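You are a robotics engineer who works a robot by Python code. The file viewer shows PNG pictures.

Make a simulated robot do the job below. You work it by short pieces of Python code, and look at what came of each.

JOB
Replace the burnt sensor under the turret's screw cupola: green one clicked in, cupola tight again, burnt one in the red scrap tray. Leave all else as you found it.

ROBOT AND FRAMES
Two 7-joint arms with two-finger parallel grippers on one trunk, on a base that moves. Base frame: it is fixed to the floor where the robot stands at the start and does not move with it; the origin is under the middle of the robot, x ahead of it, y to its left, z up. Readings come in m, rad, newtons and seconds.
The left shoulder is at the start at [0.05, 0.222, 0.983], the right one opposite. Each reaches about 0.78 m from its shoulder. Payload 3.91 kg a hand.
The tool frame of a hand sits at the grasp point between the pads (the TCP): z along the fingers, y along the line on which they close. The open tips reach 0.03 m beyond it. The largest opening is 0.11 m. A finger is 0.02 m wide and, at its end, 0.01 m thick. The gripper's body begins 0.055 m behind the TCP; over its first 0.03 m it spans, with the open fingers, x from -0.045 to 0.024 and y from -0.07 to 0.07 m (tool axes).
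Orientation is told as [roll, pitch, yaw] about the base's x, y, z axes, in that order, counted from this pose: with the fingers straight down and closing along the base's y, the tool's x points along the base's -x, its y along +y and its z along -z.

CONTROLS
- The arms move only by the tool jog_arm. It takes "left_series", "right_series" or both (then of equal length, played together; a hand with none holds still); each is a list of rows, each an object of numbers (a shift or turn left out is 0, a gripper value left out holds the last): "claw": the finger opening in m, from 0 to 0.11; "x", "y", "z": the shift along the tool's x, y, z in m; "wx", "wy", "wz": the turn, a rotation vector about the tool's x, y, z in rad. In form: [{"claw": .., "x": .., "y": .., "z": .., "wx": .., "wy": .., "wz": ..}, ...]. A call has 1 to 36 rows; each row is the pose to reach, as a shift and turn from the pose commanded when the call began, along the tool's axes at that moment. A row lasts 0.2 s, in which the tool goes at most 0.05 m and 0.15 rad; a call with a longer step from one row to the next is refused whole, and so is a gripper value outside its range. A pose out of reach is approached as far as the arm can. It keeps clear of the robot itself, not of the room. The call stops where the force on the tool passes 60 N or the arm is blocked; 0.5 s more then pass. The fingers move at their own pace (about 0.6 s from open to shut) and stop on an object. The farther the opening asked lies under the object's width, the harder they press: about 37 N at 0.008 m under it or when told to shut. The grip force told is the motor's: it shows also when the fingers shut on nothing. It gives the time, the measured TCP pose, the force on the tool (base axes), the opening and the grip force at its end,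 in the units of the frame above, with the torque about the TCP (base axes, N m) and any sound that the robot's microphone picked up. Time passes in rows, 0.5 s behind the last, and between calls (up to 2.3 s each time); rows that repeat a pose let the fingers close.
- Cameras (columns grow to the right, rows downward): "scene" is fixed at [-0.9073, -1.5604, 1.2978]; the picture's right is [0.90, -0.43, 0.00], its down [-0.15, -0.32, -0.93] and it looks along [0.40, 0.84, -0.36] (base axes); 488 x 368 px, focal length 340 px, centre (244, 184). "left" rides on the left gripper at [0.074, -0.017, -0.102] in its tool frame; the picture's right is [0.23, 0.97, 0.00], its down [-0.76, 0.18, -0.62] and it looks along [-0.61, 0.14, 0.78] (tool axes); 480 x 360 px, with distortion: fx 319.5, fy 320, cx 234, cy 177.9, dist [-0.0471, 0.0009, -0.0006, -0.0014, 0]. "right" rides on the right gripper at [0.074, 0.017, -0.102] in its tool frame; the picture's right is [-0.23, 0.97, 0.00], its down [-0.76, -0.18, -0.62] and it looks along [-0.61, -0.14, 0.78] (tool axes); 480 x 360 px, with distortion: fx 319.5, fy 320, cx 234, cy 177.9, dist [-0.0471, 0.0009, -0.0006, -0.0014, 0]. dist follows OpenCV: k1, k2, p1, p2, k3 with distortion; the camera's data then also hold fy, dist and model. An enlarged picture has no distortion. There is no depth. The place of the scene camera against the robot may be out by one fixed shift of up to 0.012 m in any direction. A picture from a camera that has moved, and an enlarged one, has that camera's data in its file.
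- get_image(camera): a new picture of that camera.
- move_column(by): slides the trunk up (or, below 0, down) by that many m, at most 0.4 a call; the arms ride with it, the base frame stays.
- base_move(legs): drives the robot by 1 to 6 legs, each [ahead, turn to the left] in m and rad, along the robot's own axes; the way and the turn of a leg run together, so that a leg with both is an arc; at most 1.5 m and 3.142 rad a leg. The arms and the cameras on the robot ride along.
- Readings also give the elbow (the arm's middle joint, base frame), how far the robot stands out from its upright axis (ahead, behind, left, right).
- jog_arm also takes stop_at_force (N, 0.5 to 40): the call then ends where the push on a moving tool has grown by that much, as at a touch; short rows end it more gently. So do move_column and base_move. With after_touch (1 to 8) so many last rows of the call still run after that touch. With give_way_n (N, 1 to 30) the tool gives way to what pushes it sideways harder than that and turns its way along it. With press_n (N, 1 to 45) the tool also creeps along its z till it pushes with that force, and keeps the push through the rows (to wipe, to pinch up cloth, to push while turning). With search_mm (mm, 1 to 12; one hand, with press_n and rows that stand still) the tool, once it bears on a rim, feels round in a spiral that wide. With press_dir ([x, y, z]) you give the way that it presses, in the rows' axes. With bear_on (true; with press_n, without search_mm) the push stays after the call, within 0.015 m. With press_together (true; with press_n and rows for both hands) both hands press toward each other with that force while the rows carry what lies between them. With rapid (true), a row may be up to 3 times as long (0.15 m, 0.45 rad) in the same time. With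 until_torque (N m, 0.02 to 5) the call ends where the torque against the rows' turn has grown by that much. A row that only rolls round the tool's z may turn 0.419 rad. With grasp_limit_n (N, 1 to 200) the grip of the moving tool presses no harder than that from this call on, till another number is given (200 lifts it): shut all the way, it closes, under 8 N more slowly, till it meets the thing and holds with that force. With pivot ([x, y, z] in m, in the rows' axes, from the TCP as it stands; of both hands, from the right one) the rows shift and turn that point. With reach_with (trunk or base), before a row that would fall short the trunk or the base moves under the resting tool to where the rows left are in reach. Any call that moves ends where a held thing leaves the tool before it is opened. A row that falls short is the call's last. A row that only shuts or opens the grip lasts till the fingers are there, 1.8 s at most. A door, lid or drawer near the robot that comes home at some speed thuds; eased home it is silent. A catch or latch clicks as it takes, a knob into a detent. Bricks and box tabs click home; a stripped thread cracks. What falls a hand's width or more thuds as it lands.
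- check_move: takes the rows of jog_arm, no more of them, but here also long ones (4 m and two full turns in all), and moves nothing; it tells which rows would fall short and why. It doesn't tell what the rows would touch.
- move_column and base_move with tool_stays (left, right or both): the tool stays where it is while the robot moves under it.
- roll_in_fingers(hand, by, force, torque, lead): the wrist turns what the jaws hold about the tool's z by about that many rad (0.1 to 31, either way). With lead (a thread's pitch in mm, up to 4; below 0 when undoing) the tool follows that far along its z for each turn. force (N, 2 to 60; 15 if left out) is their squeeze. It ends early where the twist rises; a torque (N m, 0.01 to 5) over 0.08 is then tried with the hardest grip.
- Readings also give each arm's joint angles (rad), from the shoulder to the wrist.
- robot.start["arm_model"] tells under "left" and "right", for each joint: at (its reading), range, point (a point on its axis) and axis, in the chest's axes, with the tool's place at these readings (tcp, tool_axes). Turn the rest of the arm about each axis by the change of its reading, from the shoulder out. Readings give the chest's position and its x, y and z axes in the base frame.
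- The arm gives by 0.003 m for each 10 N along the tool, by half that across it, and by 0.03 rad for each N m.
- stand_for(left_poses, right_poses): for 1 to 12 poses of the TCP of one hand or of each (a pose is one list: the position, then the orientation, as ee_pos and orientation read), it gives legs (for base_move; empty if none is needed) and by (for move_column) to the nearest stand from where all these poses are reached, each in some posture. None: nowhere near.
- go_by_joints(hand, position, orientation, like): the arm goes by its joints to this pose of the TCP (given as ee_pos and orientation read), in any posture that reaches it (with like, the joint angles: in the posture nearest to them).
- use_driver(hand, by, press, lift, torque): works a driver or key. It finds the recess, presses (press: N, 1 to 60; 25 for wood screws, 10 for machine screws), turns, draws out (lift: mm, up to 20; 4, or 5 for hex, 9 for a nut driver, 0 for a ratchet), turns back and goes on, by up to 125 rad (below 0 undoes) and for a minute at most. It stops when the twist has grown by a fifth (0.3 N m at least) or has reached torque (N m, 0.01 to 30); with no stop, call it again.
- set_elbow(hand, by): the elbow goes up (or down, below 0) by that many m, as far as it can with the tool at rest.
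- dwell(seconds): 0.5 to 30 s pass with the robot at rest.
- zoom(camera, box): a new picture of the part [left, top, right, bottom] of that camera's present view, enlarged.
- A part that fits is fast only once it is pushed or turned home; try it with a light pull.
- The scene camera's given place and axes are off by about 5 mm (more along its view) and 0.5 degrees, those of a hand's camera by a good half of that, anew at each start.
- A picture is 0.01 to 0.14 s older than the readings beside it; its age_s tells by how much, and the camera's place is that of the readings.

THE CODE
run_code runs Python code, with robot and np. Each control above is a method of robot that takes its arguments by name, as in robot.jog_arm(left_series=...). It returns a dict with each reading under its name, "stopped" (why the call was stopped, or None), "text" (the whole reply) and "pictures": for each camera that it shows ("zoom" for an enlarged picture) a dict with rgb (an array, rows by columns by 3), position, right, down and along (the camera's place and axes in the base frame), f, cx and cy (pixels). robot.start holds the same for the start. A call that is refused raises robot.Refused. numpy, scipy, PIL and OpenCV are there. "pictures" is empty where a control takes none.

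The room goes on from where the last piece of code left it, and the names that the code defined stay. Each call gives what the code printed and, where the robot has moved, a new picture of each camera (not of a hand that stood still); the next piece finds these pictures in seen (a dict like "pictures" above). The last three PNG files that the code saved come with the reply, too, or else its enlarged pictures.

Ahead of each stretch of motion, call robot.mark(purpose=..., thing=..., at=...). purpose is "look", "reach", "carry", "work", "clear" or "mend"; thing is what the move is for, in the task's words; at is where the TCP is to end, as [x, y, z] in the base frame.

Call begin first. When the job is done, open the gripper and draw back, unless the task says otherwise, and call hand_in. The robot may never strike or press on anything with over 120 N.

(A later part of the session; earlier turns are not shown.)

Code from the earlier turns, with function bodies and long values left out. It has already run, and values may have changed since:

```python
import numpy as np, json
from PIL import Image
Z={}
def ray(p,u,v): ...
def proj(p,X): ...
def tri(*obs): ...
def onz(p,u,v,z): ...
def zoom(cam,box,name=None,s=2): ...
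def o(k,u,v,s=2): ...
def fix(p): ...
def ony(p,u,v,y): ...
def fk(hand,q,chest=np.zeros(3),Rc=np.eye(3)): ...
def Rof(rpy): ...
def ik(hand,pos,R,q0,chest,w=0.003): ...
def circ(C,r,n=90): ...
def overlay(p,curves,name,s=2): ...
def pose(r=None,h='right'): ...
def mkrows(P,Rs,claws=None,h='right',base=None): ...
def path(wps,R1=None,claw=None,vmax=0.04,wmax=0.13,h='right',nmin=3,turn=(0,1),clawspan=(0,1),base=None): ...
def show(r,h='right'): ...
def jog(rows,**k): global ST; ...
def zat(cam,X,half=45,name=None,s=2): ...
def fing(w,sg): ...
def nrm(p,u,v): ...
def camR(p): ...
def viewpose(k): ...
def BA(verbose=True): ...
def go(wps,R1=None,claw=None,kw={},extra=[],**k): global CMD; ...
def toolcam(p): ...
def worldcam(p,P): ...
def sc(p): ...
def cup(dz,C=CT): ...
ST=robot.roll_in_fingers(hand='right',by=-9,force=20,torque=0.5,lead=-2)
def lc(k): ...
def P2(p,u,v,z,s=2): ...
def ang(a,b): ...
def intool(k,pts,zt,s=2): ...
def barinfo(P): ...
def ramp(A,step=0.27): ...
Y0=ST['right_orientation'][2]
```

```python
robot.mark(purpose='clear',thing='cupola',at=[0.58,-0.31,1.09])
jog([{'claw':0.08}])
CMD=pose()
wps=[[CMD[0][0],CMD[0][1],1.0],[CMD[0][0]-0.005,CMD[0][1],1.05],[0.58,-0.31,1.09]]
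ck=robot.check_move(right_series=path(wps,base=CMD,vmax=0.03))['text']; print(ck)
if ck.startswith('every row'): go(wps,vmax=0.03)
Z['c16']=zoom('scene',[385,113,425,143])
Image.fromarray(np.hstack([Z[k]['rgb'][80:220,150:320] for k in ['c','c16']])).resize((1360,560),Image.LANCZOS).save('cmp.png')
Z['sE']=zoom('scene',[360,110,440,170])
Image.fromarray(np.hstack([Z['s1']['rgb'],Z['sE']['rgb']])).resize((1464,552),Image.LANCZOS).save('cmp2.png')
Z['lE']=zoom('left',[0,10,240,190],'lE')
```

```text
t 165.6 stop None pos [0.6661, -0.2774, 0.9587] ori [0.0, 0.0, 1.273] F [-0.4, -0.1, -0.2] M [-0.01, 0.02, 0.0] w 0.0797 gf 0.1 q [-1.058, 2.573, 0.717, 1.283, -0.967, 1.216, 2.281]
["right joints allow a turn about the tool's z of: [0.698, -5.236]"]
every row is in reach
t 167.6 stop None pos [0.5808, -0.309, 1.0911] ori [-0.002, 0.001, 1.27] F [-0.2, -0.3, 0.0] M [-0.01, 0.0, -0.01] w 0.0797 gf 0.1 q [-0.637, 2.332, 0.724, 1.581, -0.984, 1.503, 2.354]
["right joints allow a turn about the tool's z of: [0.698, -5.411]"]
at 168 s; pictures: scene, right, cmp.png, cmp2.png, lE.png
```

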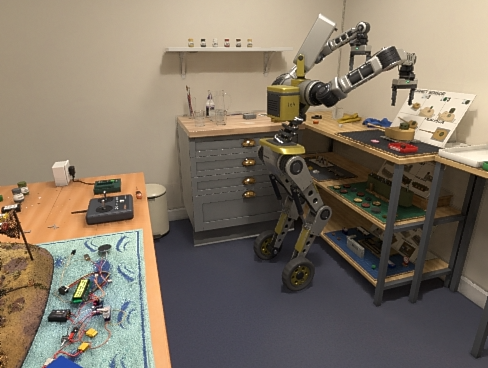

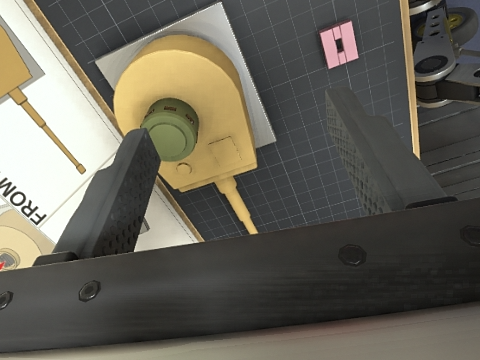

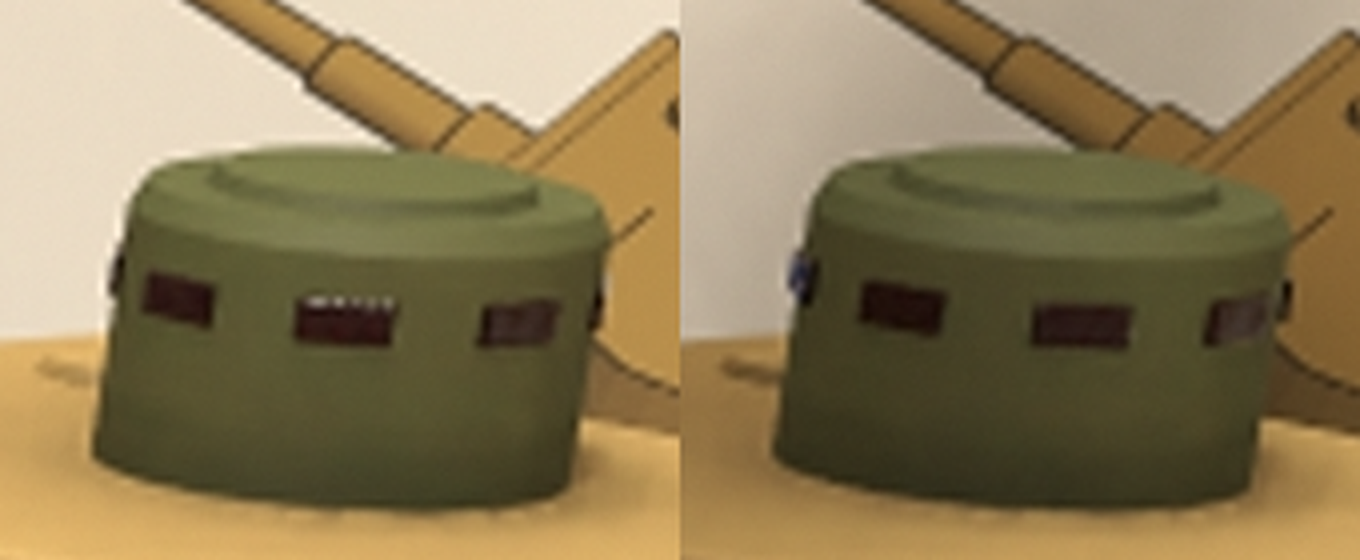

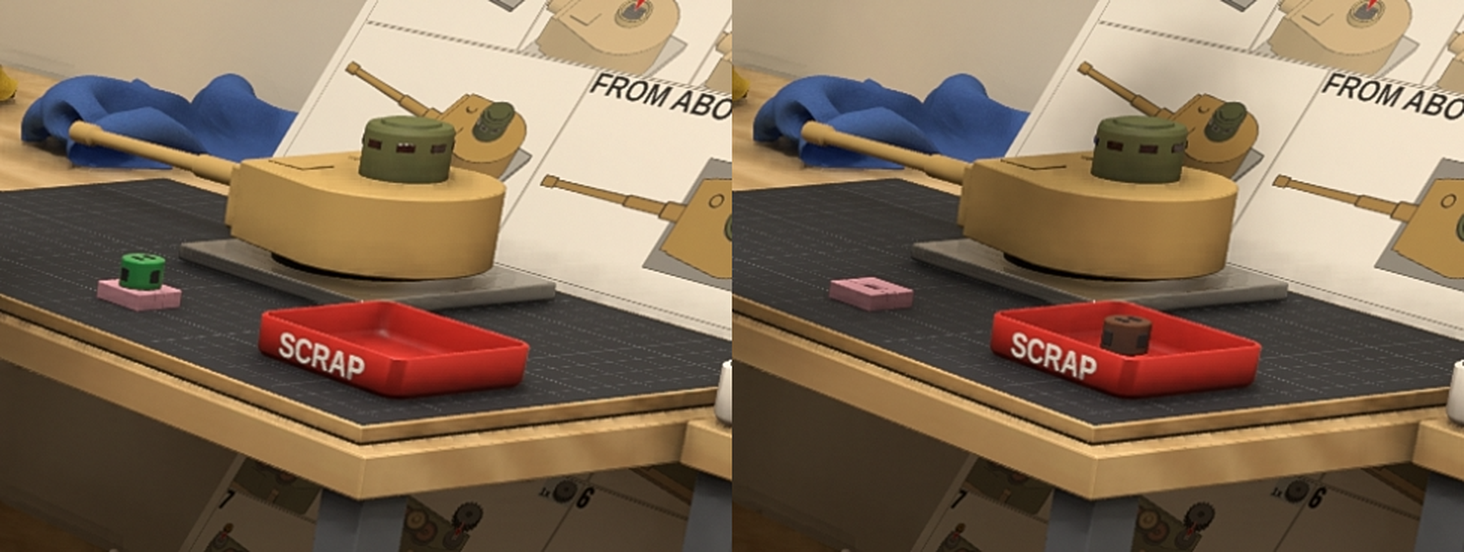

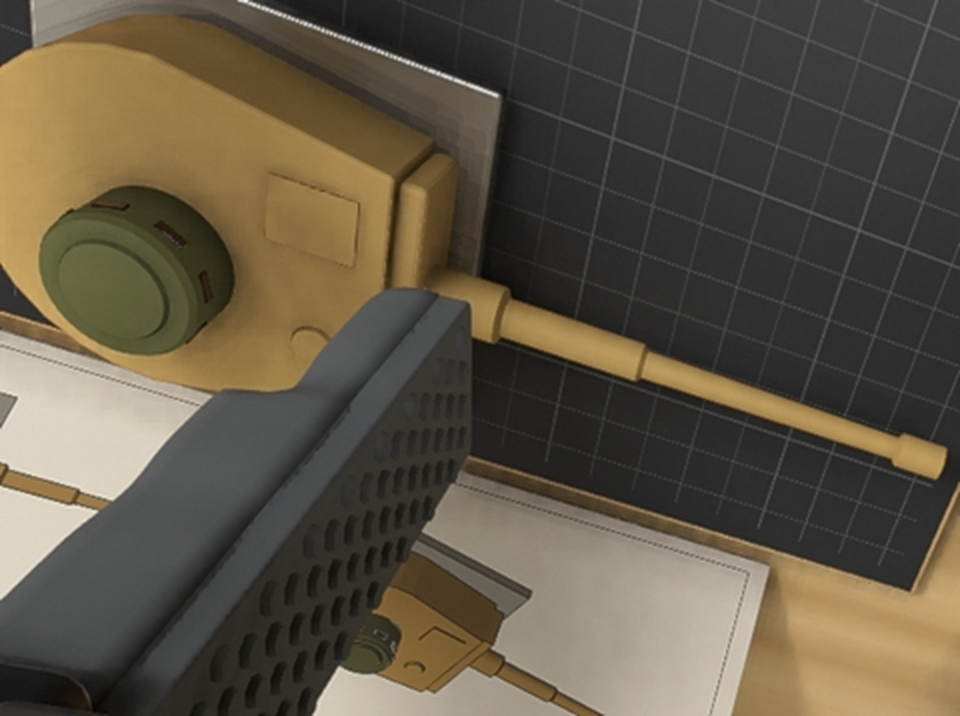

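Request:
hand_in()

```text
Handed in.
```

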